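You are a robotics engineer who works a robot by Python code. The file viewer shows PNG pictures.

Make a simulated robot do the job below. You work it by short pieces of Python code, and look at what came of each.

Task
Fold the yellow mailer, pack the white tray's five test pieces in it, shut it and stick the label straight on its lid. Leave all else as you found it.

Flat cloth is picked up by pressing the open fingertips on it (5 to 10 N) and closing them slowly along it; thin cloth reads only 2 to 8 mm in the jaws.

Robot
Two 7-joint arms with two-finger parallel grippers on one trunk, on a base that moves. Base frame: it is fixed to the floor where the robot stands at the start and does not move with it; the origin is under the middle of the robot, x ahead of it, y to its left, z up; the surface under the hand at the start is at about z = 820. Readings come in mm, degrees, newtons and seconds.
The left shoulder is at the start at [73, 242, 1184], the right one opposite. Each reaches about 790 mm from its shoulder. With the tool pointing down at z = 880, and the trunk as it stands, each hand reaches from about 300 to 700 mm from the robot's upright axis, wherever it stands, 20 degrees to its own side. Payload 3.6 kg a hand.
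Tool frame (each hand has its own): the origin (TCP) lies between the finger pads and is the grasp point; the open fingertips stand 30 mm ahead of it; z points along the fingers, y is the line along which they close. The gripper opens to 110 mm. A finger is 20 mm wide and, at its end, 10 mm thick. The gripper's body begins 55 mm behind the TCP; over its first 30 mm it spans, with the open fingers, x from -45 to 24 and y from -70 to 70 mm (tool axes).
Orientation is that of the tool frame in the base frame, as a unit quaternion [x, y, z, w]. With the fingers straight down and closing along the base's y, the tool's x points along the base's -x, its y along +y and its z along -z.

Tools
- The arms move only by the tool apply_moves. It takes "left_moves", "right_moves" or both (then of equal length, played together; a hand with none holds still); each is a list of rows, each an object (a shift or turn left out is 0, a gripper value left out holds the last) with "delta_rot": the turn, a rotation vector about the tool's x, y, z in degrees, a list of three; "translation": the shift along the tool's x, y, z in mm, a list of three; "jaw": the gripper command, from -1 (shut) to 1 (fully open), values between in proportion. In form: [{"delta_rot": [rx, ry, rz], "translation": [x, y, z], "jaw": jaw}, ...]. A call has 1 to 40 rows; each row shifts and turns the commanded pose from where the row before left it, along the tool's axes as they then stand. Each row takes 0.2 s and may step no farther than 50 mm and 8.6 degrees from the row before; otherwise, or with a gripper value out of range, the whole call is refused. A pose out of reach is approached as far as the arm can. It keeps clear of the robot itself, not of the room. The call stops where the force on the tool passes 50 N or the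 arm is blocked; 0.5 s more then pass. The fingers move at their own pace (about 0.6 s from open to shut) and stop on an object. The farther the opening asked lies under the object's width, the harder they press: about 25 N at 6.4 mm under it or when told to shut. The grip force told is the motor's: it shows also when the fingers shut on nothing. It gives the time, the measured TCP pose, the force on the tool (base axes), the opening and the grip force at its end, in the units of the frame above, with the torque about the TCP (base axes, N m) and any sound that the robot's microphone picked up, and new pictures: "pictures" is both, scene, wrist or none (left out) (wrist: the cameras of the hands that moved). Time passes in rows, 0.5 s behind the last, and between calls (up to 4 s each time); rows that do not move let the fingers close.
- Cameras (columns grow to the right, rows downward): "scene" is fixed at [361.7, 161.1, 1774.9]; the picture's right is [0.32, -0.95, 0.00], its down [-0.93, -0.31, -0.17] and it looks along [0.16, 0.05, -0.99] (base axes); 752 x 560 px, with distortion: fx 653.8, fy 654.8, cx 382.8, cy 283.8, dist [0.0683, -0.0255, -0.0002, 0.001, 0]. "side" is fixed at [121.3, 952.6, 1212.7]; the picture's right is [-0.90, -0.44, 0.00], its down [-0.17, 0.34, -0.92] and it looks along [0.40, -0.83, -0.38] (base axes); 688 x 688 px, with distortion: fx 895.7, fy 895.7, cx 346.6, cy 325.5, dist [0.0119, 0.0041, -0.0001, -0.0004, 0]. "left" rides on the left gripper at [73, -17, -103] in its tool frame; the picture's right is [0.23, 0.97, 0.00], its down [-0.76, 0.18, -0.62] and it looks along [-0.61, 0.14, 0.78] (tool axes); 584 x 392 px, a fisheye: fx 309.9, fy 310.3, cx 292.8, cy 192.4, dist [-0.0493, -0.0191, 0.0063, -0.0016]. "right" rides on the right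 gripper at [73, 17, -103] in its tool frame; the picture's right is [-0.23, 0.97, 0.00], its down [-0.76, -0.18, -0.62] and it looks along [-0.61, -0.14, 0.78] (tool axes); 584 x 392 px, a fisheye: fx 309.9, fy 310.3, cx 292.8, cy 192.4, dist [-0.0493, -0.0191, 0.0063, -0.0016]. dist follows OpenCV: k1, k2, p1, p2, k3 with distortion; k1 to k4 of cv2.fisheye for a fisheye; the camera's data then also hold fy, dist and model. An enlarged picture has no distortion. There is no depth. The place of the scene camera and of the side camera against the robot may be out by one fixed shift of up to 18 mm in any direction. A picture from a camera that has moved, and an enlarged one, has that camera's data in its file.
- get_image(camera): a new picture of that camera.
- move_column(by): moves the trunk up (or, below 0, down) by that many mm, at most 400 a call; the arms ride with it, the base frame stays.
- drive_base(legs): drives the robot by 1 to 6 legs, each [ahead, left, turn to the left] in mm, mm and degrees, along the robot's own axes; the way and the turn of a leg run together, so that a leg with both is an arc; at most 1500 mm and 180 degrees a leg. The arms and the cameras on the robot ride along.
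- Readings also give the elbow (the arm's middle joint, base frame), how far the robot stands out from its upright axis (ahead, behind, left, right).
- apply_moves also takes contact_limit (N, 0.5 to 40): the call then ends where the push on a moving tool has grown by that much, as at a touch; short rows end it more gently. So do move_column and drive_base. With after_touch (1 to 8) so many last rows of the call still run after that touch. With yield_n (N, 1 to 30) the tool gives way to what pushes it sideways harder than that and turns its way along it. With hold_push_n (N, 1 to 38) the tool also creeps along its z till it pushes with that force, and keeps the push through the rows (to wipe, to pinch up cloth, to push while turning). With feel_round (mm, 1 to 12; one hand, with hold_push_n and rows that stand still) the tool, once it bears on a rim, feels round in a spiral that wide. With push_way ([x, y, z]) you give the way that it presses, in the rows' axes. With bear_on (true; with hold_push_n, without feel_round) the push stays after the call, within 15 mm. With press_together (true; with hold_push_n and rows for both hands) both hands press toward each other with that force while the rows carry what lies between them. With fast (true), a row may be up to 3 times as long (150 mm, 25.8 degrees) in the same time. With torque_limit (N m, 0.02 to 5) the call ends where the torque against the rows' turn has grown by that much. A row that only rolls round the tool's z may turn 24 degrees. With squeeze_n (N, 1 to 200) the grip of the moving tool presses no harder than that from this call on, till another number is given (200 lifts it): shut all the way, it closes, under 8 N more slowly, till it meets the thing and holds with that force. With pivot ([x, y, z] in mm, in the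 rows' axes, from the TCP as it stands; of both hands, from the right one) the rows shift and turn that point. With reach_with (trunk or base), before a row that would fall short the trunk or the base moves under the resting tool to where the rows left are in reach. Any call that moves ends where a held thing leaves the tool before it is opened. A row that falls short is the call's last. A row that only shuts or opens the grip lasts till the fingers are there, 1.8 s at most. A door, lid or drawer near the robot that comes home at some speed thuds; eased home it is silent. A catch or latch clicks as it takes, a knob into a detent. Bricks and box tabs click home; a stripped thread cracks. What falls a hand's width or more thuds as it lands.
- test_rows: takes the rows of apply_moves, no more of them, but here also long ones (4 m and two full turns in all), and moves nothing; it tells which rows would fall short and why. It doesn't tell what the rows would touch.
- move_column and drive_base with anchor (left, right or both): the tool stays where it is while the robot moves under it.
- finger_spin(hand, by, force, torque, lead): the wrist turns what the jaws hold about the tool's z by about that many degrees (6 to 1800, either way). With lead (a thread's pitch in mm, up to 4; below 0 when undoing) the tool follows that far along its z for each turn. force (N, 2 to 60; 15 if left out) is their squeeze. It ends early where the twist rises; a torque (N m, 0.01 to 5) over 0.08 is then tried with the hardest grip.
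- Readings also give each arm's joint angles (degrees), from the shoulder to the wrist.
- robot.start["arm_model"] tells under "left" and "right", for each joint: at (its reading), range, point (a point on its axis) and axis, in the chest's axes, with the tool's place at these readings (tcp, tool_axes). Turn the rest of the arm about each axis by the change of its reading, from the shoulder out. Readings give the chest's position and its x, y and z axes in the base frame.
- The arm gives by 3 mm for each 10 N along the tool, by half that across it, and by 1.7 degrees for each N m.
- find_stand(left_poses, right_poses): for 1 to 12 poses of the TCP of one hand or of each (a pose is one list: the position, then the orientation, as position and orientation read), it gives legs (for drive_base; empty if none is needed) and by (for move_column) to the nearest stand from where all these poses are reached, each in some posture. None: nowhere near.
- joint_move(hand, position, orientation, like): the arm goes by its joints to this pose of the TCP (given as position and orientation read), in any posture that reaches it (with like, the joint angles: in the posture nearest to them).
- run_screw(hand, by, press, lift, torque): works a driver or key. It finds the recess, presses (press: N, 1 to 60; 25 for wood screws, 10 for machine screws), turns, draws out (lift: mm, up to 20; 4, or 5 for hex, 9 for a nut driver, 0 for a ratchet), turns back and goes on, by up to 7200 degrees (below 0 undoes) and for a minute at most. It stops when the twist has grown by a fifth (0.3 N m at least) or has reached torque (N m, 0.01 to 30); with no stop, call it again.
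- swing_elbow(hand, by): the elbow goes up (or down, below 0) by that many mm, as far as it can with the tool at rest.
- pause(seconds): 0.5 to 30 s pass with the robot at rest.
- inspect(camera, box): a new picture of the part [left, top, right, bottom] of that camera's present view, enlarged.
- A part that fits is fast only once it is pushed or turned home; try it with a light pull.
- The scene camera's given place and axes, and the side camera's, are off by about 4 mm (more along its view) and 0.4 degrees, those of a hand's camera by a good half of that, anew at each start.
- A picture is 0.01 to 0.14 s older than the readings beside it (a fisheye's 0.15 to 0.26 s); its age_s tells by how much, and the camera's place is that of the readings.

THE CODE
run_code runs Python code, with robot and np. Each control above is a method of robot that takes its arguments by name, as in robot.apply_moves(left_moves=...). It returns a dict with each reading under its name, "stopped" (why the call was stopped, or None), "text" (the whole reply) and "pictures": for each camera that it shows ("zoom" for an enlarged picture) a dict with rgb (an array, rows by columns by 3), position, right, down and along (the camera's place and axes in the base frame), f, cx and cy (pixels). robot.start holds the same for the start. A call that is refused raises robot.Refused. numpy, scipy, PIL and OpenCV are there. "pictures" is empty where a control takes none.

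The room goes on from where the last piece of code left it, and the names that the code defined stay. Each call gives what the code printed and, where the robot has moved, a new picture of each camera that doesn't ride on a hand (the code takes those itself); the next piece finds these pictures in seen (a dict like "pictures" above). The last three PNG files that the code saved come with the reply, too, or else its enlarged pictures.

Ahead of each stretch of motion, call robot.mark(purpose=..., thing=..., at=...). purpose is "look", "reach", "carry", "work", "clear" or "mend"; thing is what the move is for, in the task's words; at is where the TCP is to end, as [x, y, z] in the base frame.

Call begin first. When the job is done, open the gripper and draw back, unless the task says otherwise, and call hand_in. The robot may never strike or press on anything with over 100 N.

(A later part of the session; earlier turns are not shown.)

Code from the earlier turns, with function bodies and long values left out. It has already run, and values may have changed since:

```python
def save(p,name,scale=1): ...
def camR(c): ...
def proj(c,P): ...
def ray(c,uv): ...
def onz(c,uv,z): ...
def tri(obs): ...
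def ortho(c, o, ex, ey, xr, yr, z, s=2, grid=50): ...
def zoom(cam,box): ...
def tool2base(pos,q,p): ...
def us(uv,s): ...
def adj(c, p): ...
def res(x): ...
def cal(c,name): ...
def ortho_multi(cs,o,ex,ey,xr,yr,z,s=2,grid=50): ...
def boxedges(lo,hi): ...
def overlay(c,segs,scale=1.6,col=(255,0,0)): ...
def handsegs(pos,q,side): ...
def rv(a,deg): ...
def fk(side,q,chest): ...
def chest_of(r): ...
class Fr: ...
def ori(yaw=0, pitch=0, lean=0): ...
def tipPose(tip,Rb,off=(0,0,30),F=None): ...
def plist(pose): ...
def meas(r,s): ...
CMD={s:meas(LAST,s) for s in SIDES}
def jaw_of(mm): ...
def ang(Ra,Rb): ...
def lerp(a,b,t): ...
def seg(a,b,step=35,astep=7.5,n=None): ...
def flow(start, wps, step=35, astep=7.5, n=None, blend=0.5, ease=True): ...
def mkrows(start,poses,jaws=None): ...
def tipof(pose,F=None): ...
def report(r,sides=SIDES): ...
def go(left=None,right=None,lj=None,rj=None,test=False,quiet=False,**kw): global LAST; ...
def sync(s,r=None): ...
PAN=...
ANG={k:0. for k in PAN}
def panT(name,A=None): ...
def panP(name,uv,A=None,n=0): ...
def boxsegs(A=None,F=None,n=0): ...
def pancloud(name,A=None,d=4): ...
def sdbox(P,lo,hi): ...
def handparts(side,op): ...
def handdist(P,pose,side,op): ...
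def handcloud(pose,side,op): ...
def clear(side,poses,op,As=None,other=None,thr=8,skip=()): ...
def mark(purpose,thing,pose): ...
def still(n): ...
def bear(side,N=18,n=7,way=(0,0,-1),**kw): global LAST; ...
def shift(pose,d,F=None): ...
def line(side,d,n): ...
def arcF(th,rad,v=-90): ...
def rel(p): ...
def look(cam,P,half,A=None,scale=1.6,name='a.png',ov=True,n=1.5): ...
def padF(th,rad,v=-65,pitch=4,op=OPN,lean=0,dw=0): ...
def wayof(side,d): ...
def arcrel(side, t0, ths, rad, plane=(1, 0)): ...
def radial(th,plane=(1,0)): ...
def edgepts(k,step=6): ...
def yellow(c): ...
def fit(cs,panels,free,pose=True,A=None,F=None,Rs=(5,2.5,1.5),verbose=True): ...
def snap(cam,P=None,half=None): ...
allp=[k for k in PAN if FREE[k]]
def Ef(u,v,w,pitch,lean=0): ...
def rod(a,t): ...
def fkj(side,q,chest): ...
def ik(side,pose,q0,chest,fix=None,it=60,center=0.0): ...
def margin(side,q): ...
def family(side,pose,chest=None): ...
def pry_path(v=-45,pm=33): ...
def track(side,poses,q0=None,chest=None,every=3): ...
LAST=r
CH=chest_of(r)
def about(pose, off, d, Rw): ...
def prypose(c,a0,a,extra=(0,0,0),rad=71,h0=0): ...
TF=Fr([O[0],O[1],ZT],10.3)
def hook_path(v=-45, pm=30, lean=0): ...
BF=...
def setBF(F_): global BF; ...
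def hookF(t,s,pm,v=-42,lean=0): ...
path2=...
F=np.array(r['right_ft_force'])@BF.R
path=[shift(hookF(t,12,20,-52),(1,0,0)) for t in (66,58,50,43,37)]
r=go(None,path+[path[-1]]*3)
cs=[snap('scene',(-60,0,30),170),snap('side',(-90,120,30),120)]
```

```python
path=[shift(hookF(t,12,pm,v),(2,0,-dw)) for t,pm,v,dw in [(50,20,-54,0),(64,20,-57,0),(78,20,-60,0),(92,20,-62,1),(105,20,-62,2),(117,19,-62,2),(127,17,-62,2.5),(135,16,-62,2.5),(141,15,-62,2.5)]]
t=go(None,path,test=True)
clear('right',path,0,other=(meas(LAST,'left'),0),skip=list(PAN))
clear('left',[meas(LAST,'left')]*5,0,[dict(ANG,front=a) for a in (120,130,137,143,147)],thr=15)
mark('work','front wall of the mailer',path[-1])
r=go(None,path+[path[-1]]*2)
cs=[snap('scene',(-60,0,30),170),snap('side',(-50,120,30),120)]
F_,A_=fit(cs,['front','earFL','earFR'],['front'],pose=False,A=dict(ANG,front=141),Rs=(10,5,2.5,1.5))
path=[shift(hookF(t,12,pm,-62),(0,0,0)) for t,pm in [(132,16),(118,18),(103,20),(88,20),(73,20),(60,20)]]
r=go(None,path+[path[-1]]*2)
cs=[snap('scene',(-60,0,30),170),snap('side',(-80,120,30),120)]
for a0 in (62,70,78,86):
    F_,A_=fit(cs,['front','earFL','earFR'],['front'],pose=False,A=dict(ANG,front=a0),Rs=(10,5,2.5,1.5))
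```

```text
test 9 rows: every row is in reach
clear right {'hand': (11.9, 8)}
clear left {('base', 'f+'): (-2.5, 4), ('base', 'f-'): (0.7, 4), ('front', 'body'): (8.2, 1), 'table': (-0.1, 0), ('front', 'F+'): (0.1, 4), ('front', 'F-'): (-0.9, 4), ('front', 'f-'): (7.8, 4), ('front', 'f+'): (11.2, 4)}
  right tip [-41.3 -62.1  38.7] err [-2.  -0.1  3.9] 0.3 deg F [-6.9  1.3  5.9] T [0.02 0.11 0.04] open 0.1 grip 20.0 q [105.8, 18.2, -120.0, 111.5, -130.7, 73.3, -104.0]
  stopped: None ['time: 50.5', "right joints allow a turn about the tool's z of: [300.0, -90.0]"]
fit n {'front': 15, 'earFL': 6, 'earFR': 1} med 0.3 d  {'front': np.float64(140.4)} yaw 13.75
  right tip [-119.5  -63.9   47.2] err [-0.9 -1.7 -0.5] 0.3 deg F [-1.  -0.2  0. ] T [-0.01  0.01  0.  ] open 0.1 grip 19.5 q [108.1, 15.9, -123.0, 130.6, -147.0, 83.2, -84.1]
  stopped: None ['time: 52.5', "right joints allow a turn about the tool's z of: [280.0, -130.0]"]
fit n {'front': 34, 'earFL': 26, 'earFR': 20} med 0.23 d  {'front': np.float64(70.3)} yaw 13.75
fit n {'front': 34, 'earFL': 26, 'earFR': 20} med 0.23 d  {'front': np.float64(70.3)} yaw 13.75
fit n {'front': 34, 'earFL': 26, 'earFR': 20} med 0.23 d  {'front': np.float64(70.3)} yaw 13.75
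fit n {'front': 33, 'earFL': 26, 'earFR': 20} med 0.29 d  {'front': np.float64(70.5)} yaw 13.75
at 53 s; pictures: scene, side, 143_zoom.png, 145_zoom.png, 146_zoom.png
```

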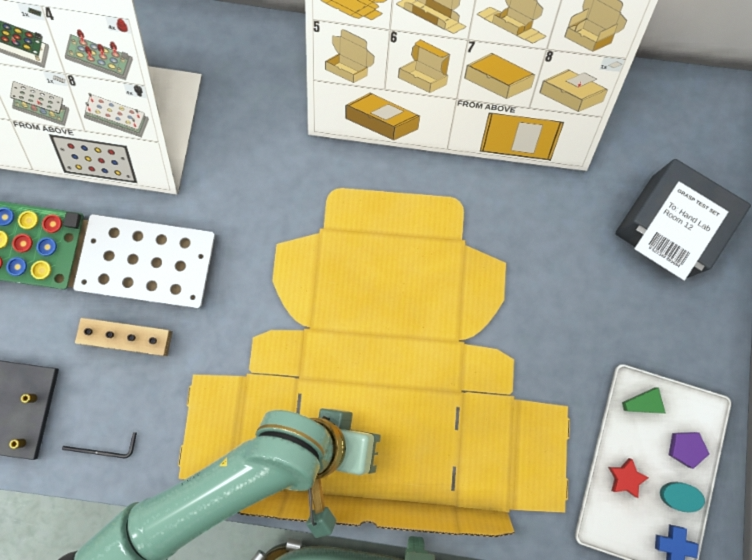

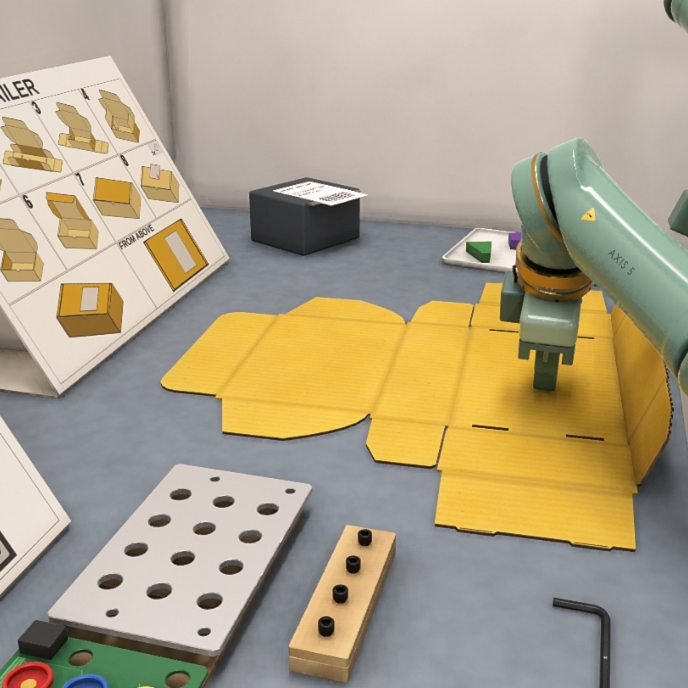

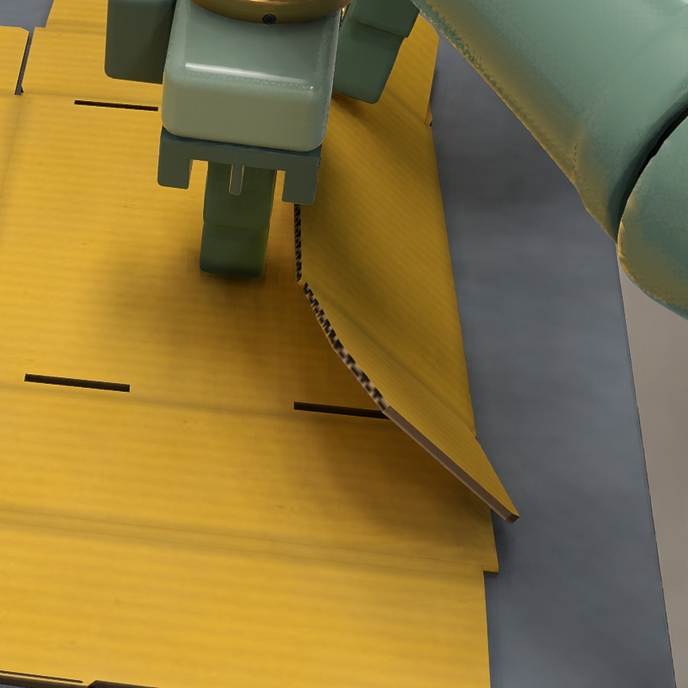

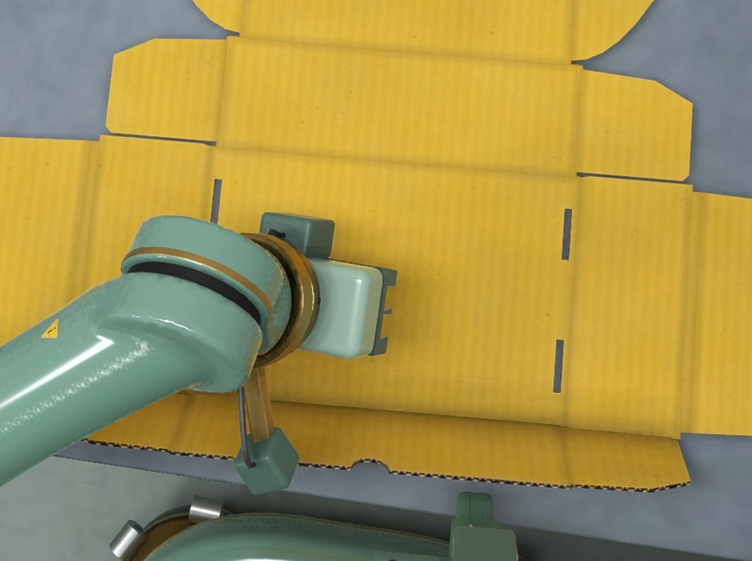

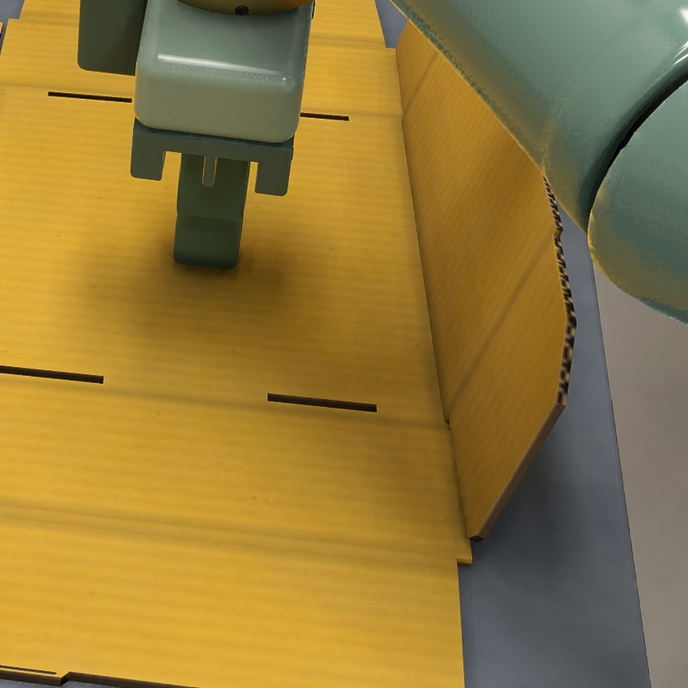

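```python
F_,A_=fit(cs,['front','earFL','earFR'],['front','earFL','earFR'],pose=False,A=dict(ANG,front=70),Rs=(5,2.5,1.5))
ANG['front']=70.3
sync('right')
Rp=ori(pitch=20)
stripR=tipPose((-69.5,-90,3+4),Rp,off=(10,0,30))
up=lambda p,d:(p[0]-p[1][:,2]*d,p[1])
path=flow(CMD['right'],[tipPose((-134,-75,100),Rp),up(stripR,95),stripR],step=28,blend=0.35)
clear('right',path,0,other=(meas(LAST,'left'),0))
t=go(None,path+[shift(stripR,(-45,0,-5)),shift(stripR,(-92,0,-10))],test=True)
```

```text
fit n {'front': 34, 'earFL': 26, 'earFR': 20} med 0.13 d  {'front': np.float64(70.5), 'earFL': np.float64(-0.8), 'earFR': np.float64(-0.6)} yaw 13.75
clear right {'hand': (46.8, 7), ('front', 'f+'): (6.6, 4), ('front', 'f-'): (6.6, 4), ('front', 'F+'): (5.6, 7), ('front', 'F-'): (5.6, 7), ('base', 'f+'): (4.1, 7), ('base', 'f-'): (4.1, 7), 'table': (7.0, 7)}
test 10 rows: every row is in reach
at 53 s; pictures: scene, side
```

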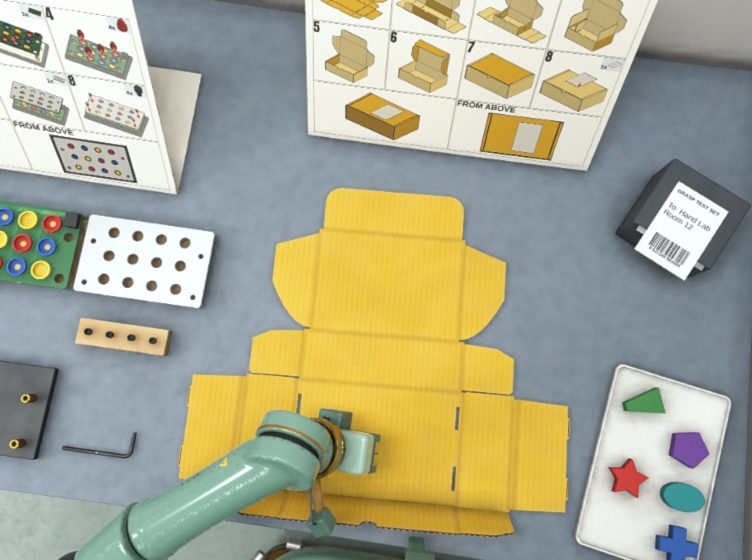

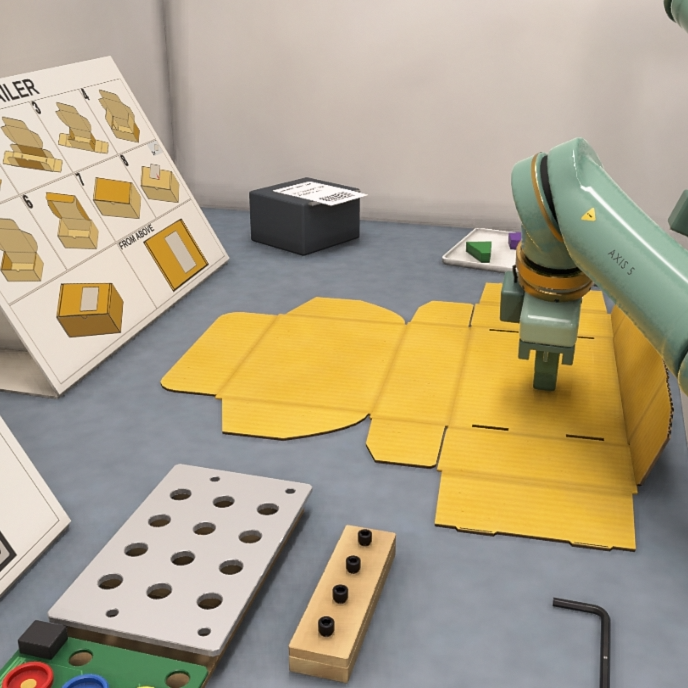

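```python
mark('reach','yellow mailer (base, front strip)',stripR)
r=go(None,path)
r=bear('right',14,5)
sync('left'); sync('right')
F1=Fr(TF.P((-141,-1,0)),10.2)
def carry(pose,Fa,Fb,t,dw=0):
    Ft=Fr(Fa.o+(Fb.o-Fa.o)*t,Fa.yaw+(Fb.yaw-Fa.yaw)*t)
    return Ft.P(Fa.inv(pose[0]))+np.array([0,0,dw]), Ft.R@Fa.R.T@pose[1]
ts=[0.02,0.08,0.18,0.31,0.45,0.59,0.73,0.85,0.94,0.99,1]
pl=[carry(CMD['left'],BF,F1,t,2.5) for t in ts]; pr=[carry(CMD['right'],BF,F1,t) for t in ts]
t=go(pl,pr,test=True)
if 'every row' in t['text']:
    mark('work','yellow mailer (side panels over the table edge)',pr[-1])
    r=go(pl,pr)
    BF=Fr(F1.o+TF.R@np.array([5,0,0]),F1.yaw)
    cs=[snap('scene',(150,0,0),220),snap('side',(150,100,0),200)]
    F_,A_=fit(cs,[p for p in allp if 'F' not in p and p!='front'],[],Rs=(12,5,2.5,1.5)); setBF(F_)
    report(r)
```

```text
right tip [-60.  -88.2  11.7] err [0.1 1.7 1.3] 0.2 deg F [-0.4 -0.1  0.3] T [-0.02 -0.    0.01] open 0.1 grip 19.6 q [104.0, 21.1, -125.9, 119.1, -145.8, 73.1, -92.7]
  stopped: None ['time: 54.7', "right joints allow a turn about the tool's z of: [290.0, -100.0]"]
  left tip [-4.8 15.6  3.6] err [-0.4 -0.1  0. ] 0.0 deg F [ 6.5  1.6 28.4] T [-0.01 -0.16  0.02] open 0.0 grip 20.3 q [49.5, 16.5, -50.1, 92.8, 89.3, -109.6, 88.8]
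  right tip [-59.4 -88.8   6.7] err [ 0.5  1.1 -3.8] 0.5 deg F [ 0.8 -1.  15. ] T [ 0.01 -0.01 -0.01] open 0.1 grip 19.7 q [103.2, 20.9, -126.2, 118.6, -147.0, 72.9, -92.2]
  stopped: None ['time: 55.9', "right joints allow a turn about the tool's z of: [290.0, -100.0]"]
test 11 rows: every row is in reach
  left tip [-5.6 16.7  5.2] err [0. 0. 0.] 0.0 deg F [1.5 0.2 3.8] T [0.   0.   0.01] open 0.0 grip 20.1 q [49.8, 17.0, -50.4, 93.9, 89.7, -110.0, 89.8]
  right tip [-62.3 -88.6   5.9] err [0. 0. 0.] 0.0 deg F [-0.1  0.4  0.6] T [-0.   -0.01 -0.02] open 0.1 grip 0.0 q [103.6, 20.7, -126.2, 119.2, -147.3, 73.4, -91.7]
  stopped: stopped in row 3 (right hand): the force on the tool passed its limit at 62 N (the readings are from after the stop); the commanded pose is now the measured one ['time: 56.9', "left joints allow a turn about the tool's z of: [260.0, -80.0]", "right joints allow a turn about the tool's z of: [290.0, -100.0]", 'stops so far: 1, the hardest at 62 N', 'stopped in row 3 (right hand): the force on the tool passed its limit at 62 N (the readings are from after the stop); the commanded pose is now the measured one']
fit n {'tuck': 0, 'dustL': 3, 'earBL': 10, 'outL': 0, 'inL': 11, 'dustR': 9, 'earBR': 0, 'outR': 0, 'inR': 2} med 0.39 d [ 1.55 -0.89 -1.65] {} yaw 8.55
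box in table frame [-134.5   -2.3    0. ] 8.58
  left tip [75.  19.9  5.2] err [0. 0. 0.] 0.0 deg F [1.5 0.3 3.8] T [0.   0.   0.01] open 0.0 grip 20.1 q [49.8, 17.0, -50.4, 93.9, 89.7, -110.0, 89.8]
  right tip [ 28.  -90.1   5.9] err [0. 0. 0.] 0.0 deg F [-0.1  0.4  0.6] T [-0.   -0.01 -0.02] open 0.1 grip 0.0 q [103.6, 20.7, -126.2, 119.2, -147.3, 73.4, -91.7]
  stopped: stopped in row 3 (right hand): the force on the tool passed its limit at 62 N (the readings are from after the stop); the commanded pose is now the measured one ['time: 56.9', "left joints allow a turn about the tool's z of: [260.0, -80.0]", "right joints allow a turn about the tool's z of: [290.0, -100.0]", 'stops so far: 1, the hardest at 62 N', 'stopped in row 3 (right hand): the force on the tool passed its limit at 62 N (the readings are from after the stop); the commanded pose is now the measured one']
at 57 s; hardest force stop 62 N; pictures: scene, side, 154_zoom.png, 155_zoom.png
```

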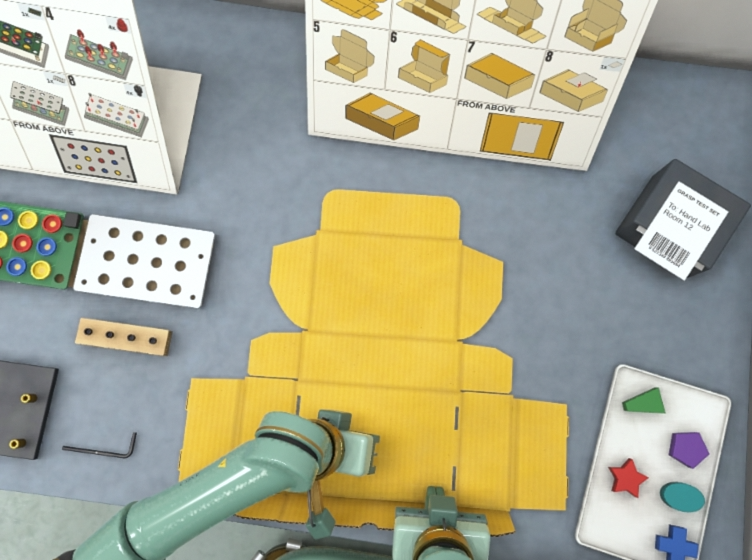

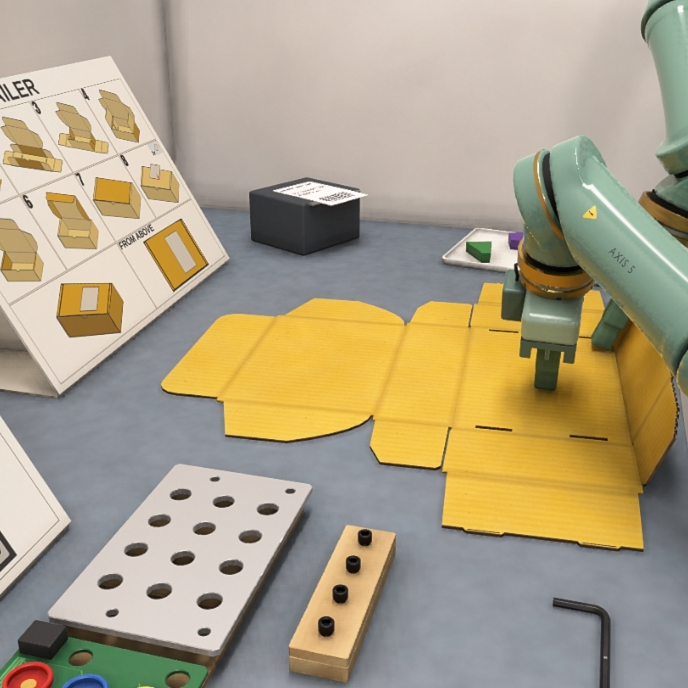

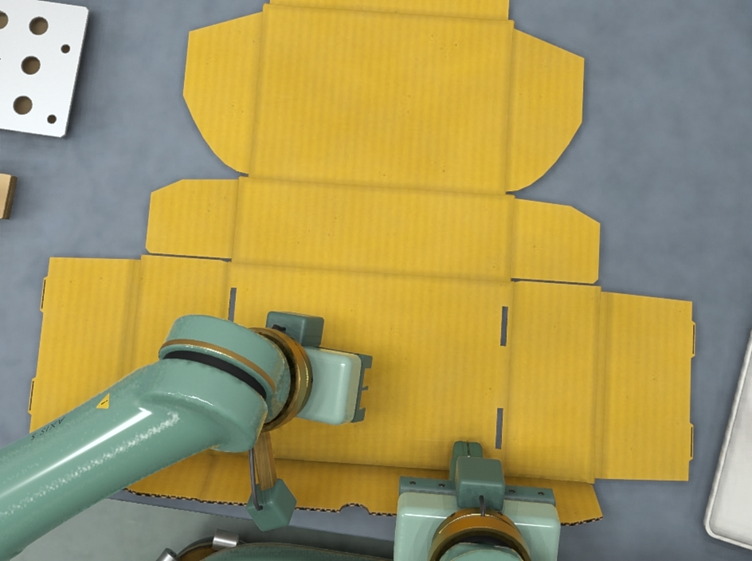

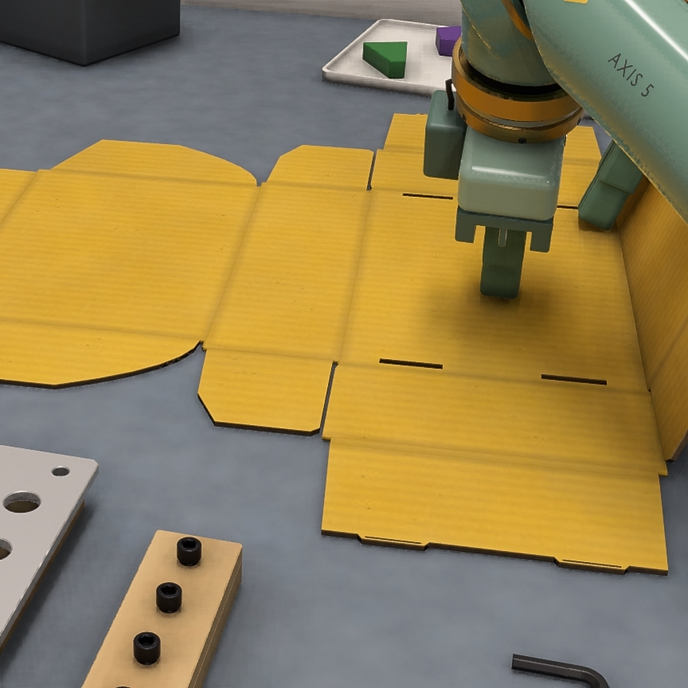

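```python
print(LAST['text']); print(CH[0])
BF=Fr(TF.P((-56,-1,0)),13.7)
cs=[snap('scene',(100,0,0),240),snap('side',(150,100,0),200),snap('side',(-70,100,30),130)]
F_,A_=fit(cs,allp,['front'],Rs=(8,5,2.5,1.5)); setBF(F_)
report(LAST)
z=look('side',(-65,-90,10),40,name='a.png',ov=False)
WL=snap('left'); save(WL,'b.png',2); WR=snap('right'); save(WR,'c.png',2)
print(np.round([[*x['translation'],*x['delta_rot']] for x in mkrows(pr[0],pr[1:4])],2))
```

```text
time: 56.9
left_position: [294.2, 187.1, 853.3]
left_orientation: [-0.087, 0.98, -0.176, 0.026]
left_ft_force: [1.4, 0.5, 3.8]
left_ft_torque: [0.0, 0.0, 0.01]
left_opening: 0.0
left_grasp_force: 20.1
left_joint angles: [49.8, 17.0, -50.4, 93.9, 89.7, -110.0, 89.8]
left_elbow: [55.0, 426.4, 964.8]
right_position: [256.5, 58.6, 854.0]
right_orientation: [-0.119, 0.977, 0.022, 0.175]
right_ft_force: [-0.2, 0.4, 0.6]
right_ft_torque: [0.0, -0.01, -0.02]
right_opening: 0.1
right_grasp_force: 0.0
right_joint angles: [103.6, 20.7, -126.2, 119.2, -147.3, 73.4, -91.7]
right_elbow: [252.4, -190.8, 1195.4]
left joints allow a turn about the tool's z of: [260.0, -80.0]
right joints allow a turn about the tool's z of: [290.0, -100.0]
trunk travel left (down, up): [-300.0, 463.0]
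robot x, y, heading: [-168.2, 68.1, 10.3]
stands out: [530.0, 319.0, 385.0, 400.0]
chest position: [-121.0, 78.9, 1186.1]
chest axes: [[0.9738, 0.1725, -0.1482], [-0.1744, 0.9847, -0.0001], [0.1459, 0.026, 0.989]]
stops so far: 1, the hardest at 62 N
stopped in row 3 (right hand): the force on the tool passed its limit at 62 N (the readings are from after the stop); the commanded pose is now the measured one
[-121.4   79.2 1186.8]
fit n {'front': 18, 'tuck': 59, 'dustL': 62, 'earFL': 27, 'earBL': 52, 'outL': 15, 'inL': 50, 'dustR': 62, 'earFR': 13, 'earBR': 66, 'outR': 24, 'inR': 73} med 0.13 d [2.15 0.41 0.92] {'front': np.float64(69.7)} yaw 14.62
box in table frame [-53.8  -0.9   0. ] 14.65
  left tip [-3.9 16.6  5.2] err [0. 0. 0.] 0.0 deg F [1.5 0.1 3.8] T [0.   0.   0.01] open 0.0 grip 20.1 q [49.8, 17.0, -50.4, 93.9, 89.7, -110.0, 89.8]
  right tip [-62.2 -87.8   5.9] err [0. 0. 0.] 0.0 deg F [-0.1  0.4  0.6] T [-0.   -0.01 -0.02] open 0.1 grip 0.0 q [103.6, 20.7, -126.2, 119.2, -147.3, 73.4, -91.7]
  stopped: stopped in row 3 (right hand): the force on the tool passed its limit at 62 N (the readings are from after the stop); the commanded pose is now the measured one ['time: 56.9', "left joints allow a turn about the tool's z of: [260.0, -80.0]", "right joints allow a turn about the tool's z of: [290.0, -100.0]", 'stops so far: 1, the hardest at 62 N', 'stopped in row 3 (right hand): the force on the tool passed its limit at 62 N (the readings are from after the stop); the commanded pose is now the measured one']
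[[ 5.28  0.59 -1.96  0.07 -0.    0.2 ]
 [ 8.81  0.95 -3.26  0.12 -0.    0.33]
 [11.46  1.17 -4.24  0.16 -0.    0.43]]
at 57 s; pictures: a.png, b.png, c.png
```

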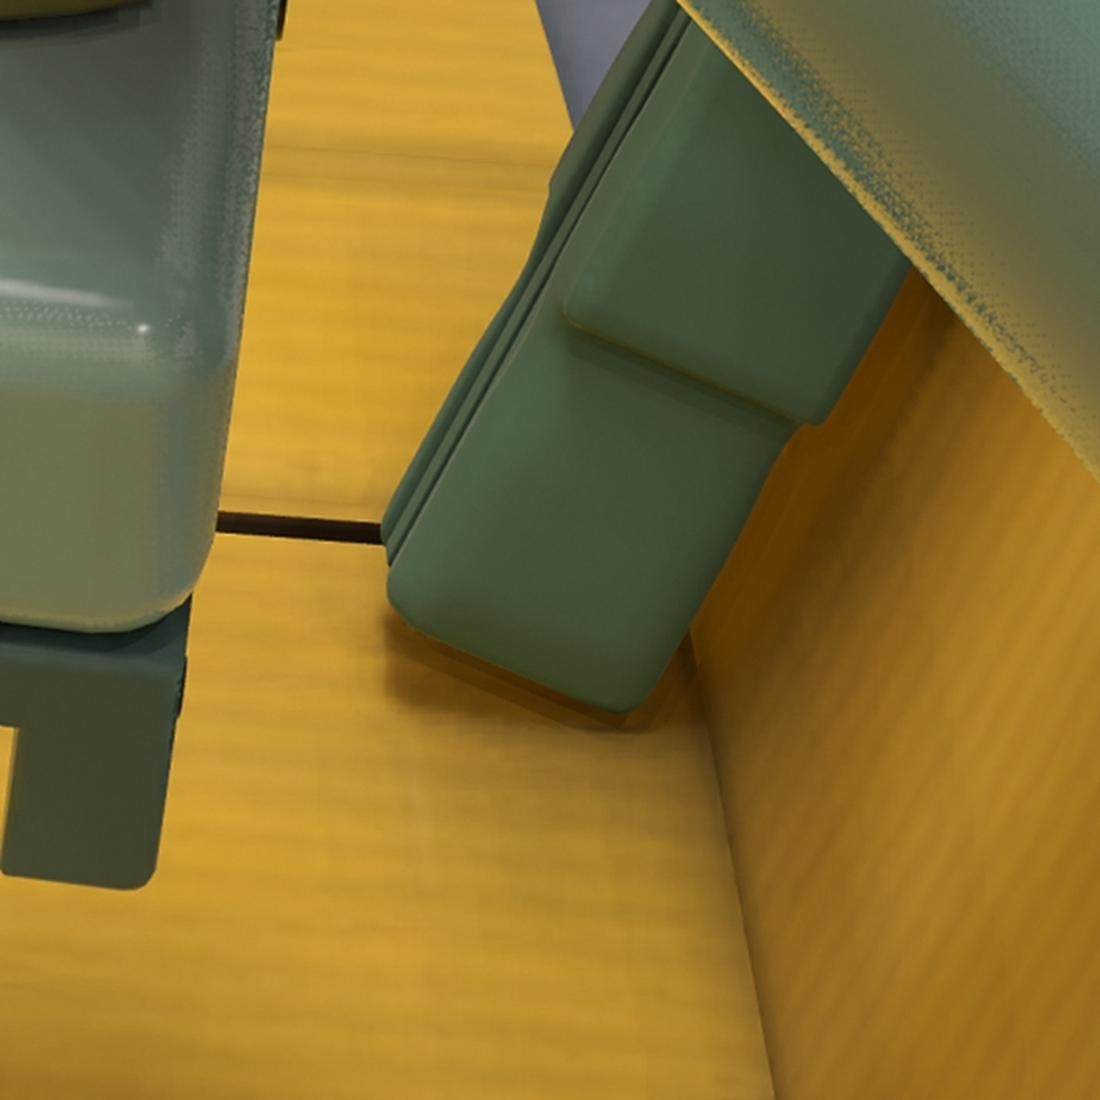

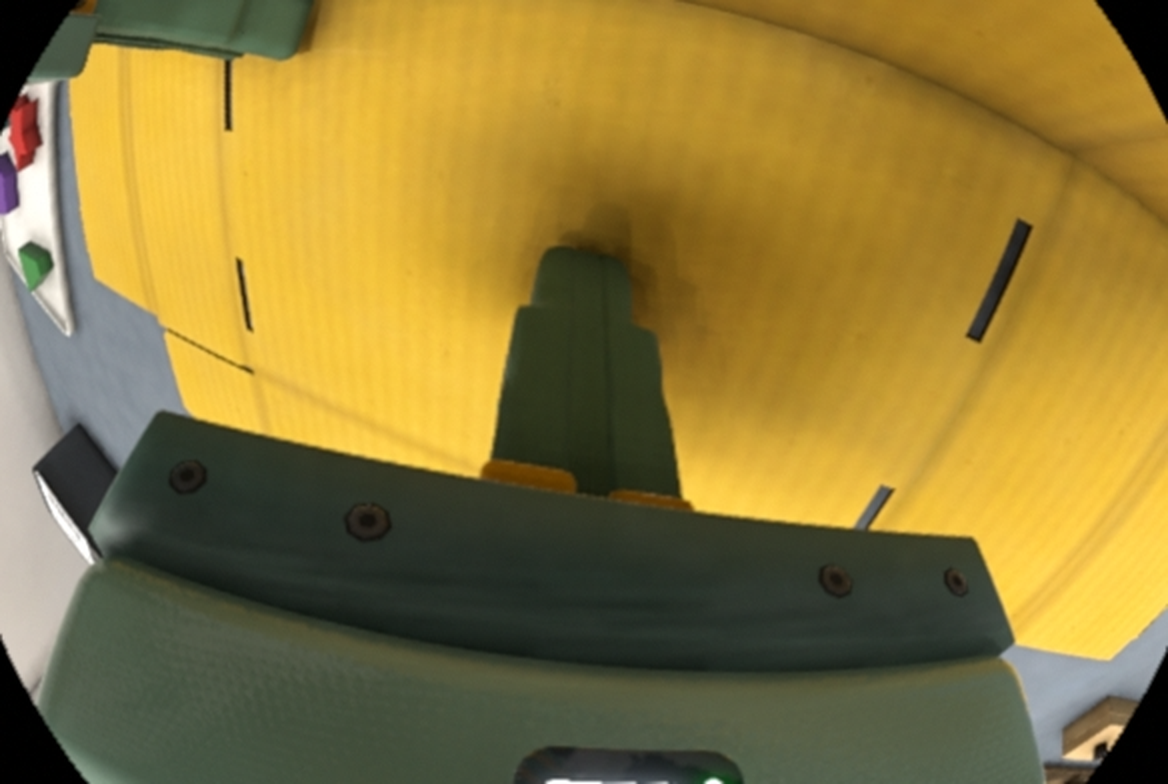

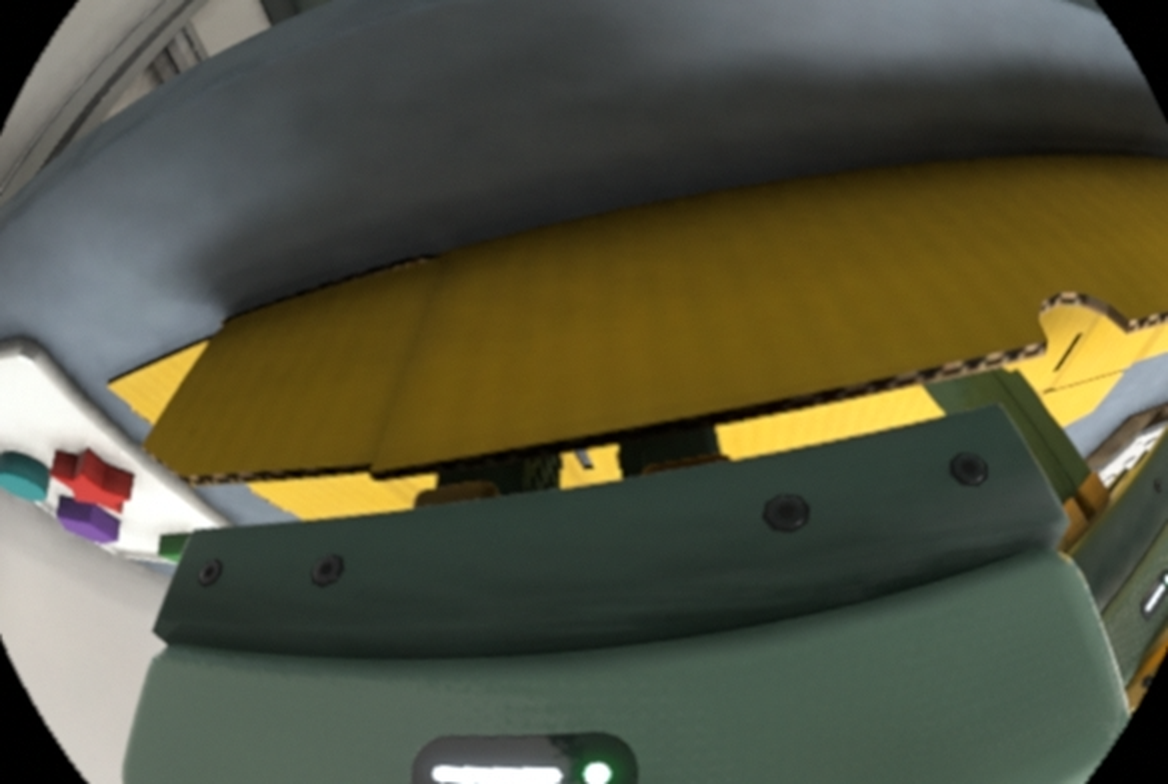

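```python
r=robot.pause(seconds=0.5); LAST=r; report(r)
WR2=snap('right'); save(WR2,'c.png',2)
z=look('scene',(-65,-90,10),45,name='a.png',ov=False)
```

```text
left tip [-3.8 16.6  5.3] err [0.  0.  0.1] 0.1 deg F [-0.1  2.8  3.7] T [ 0.07 -0.01 -0.01] open 0.0 grip 19.4 q [49.8, 17.0, -50.4, 93.8, 89.7, -110.0, 89.8]
  right tip [-62. -88.   6.] err [ 0.2 -0.1  0.1] 0.0 deg F [0.6 0.4 1.4] T [-0.    0.03  0.01] open 0.1 grip 0.1 q [103.5, 20.8, -126.3, 119.2, -147.3, 73.4, -91.7]
  stopped: None ['time: 57.4', 'stops so far: 1, the hardest at 62 N']
at 57 s; pictures: scene, side, c.png, a.png
```

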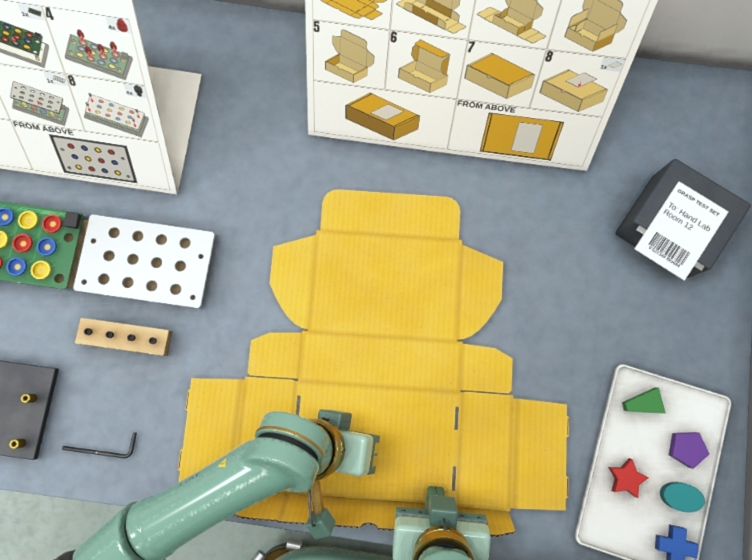

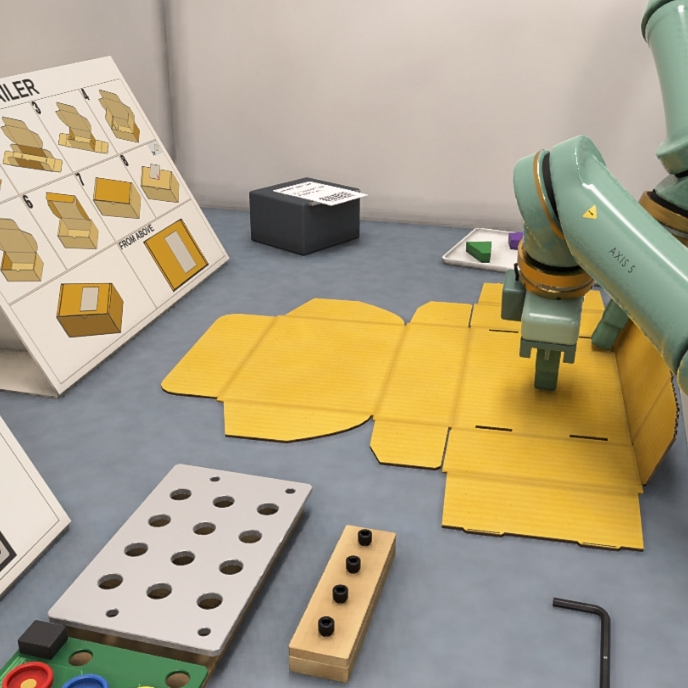

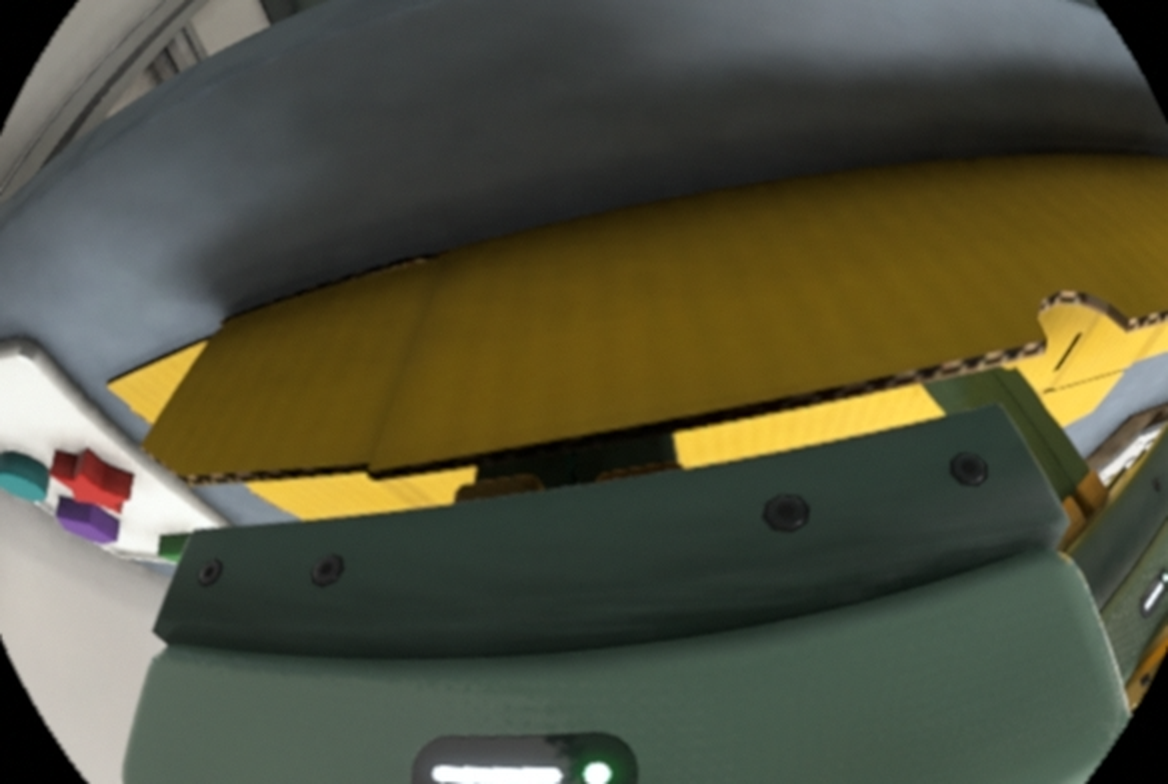

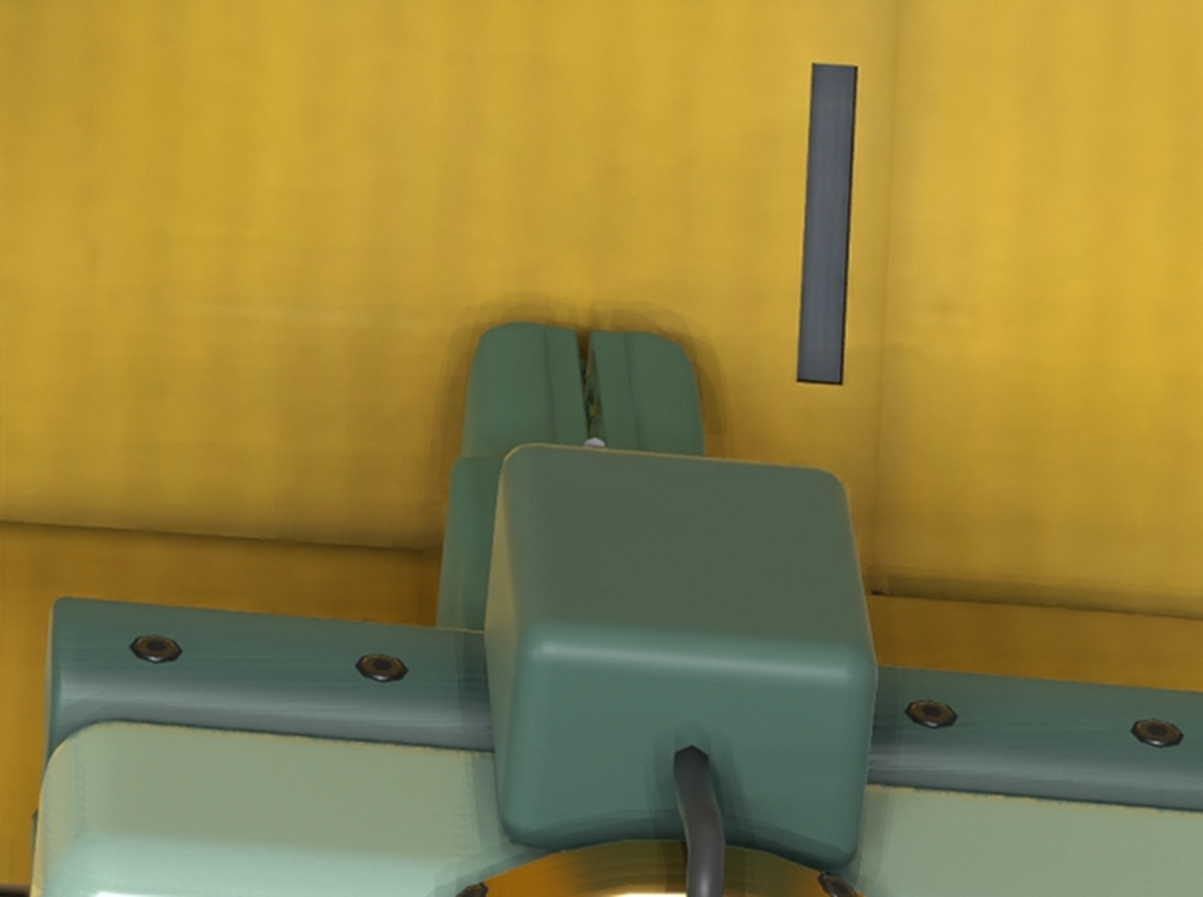

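```python
sync('left'); sync('right')
F1=Fr(TF.P((-140,-1,0)),10.0)
cR=shift(CMD['right'],(-3.5,0,1.8)); cL=shift(CMD['left'],(0,0,-2.5))
ts=[0,0.02,0.06,0.12,0.2,0.3,0.4,0.5,0.6,0.7,0.8,0.9,0.96,1]
pl=[carry(cL,BF,F1,t) for t in ts]; pr=[carry(cR,BF,F1,t) for t in ts]
t=go(pl,pr,test=True)
if 'every row' in t['text']:
    mark('mend','yellow mailer (side panels over the table edge)',pr[-1])
    r=go(pl,pr,None,-1,contact_limit=22)
    if not r['stopped']: BF=Fr(F1.o+TF.R@np.array([3,0,0]),F1.yaw)
    cs=[snap('scene',(150,0,0),220),snap('side',(150,100,0),200)]
    F_,A_=fit(cs,[p for p in allp if 'F' not in p and p!='front'],[],Rs=(12,5,2.5,1.5)); setBF(F_)
    report(r)
```

```text
test 14 rows: every row is in reach
  left tip [-88.2  22.4   5.7] err [ 0.2 -0.8  2.9] 0.2 deg F [ 2.3  1.2 11.4] T [-0.03 -0.17 -0.09] open 0.0 grip 19.4 q [43.4, 22.8, -54.4, 111.8, 90.0, -112.4, 98.1]
  right tip [-155.9  -75.4    6.9] err [ 2.4  0.5 -0.9] 0.3 deg F [ 0.8 -0.2  0.9] T [-0.01 -0.08  0.02] open 0.1 grip 0.1 q [101.3, 14.2, -128.2, 133.9, -159.3, 89.2, -73.7]
  stopped: None ['time: 62.1', "left joints allow a turn about the tool's z of: [270.0, -70.0]", "right joints allow a turn about the tool's z of: [250.0, -130.0]", 'stops so far: 1, the hardest at 62 N']
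fit n {'tuck': 89, 'dustL': 62, 'earBL': 60, 'outL': 22, 'inL': 47, 'dustR': 62, 'earBR': 58, 'outR': 19, 'inR': 32} med 0.13 d [ 3.99 -2.95 -2.69] {} yaw 7.31
box in table frame [-133.    -4.4    0. ] 7.34
  left tip [-11.4  18.6   5.7] err [ 0.3 -0.8  2.9] 0.2 deg F [ 2.1  1.4 11.4] T [-0.01 -0.17 -0.09] open 0.0 grip 19.4 q [43.4, 22.8, -54.4, 111.8, 90.0, -112.4, 98.1]
  right tip [-66.1 -87.    6.9] err [ 2.3  0.8 -0.9] 0.3 deg F [ 0.8 -0.1  0.9] T [-0.   -0.08  0.02] open 0.1 grip 0.1 q [101.3, 14.2, -128.2, 133.9, -159.3, 89.2, -73.7]
  stopped: None ['time: 62.1', "left joints allow a turn about the tool's z of: [270.0, -70.0]", "right joints allow a turn about the tool's z of: [250.0, -130.0]", 'stops so far: 1, the hardest at 62 N']
at 62 s; pictures: scene, side, 169_zoom.png, 170_zoom.png
```

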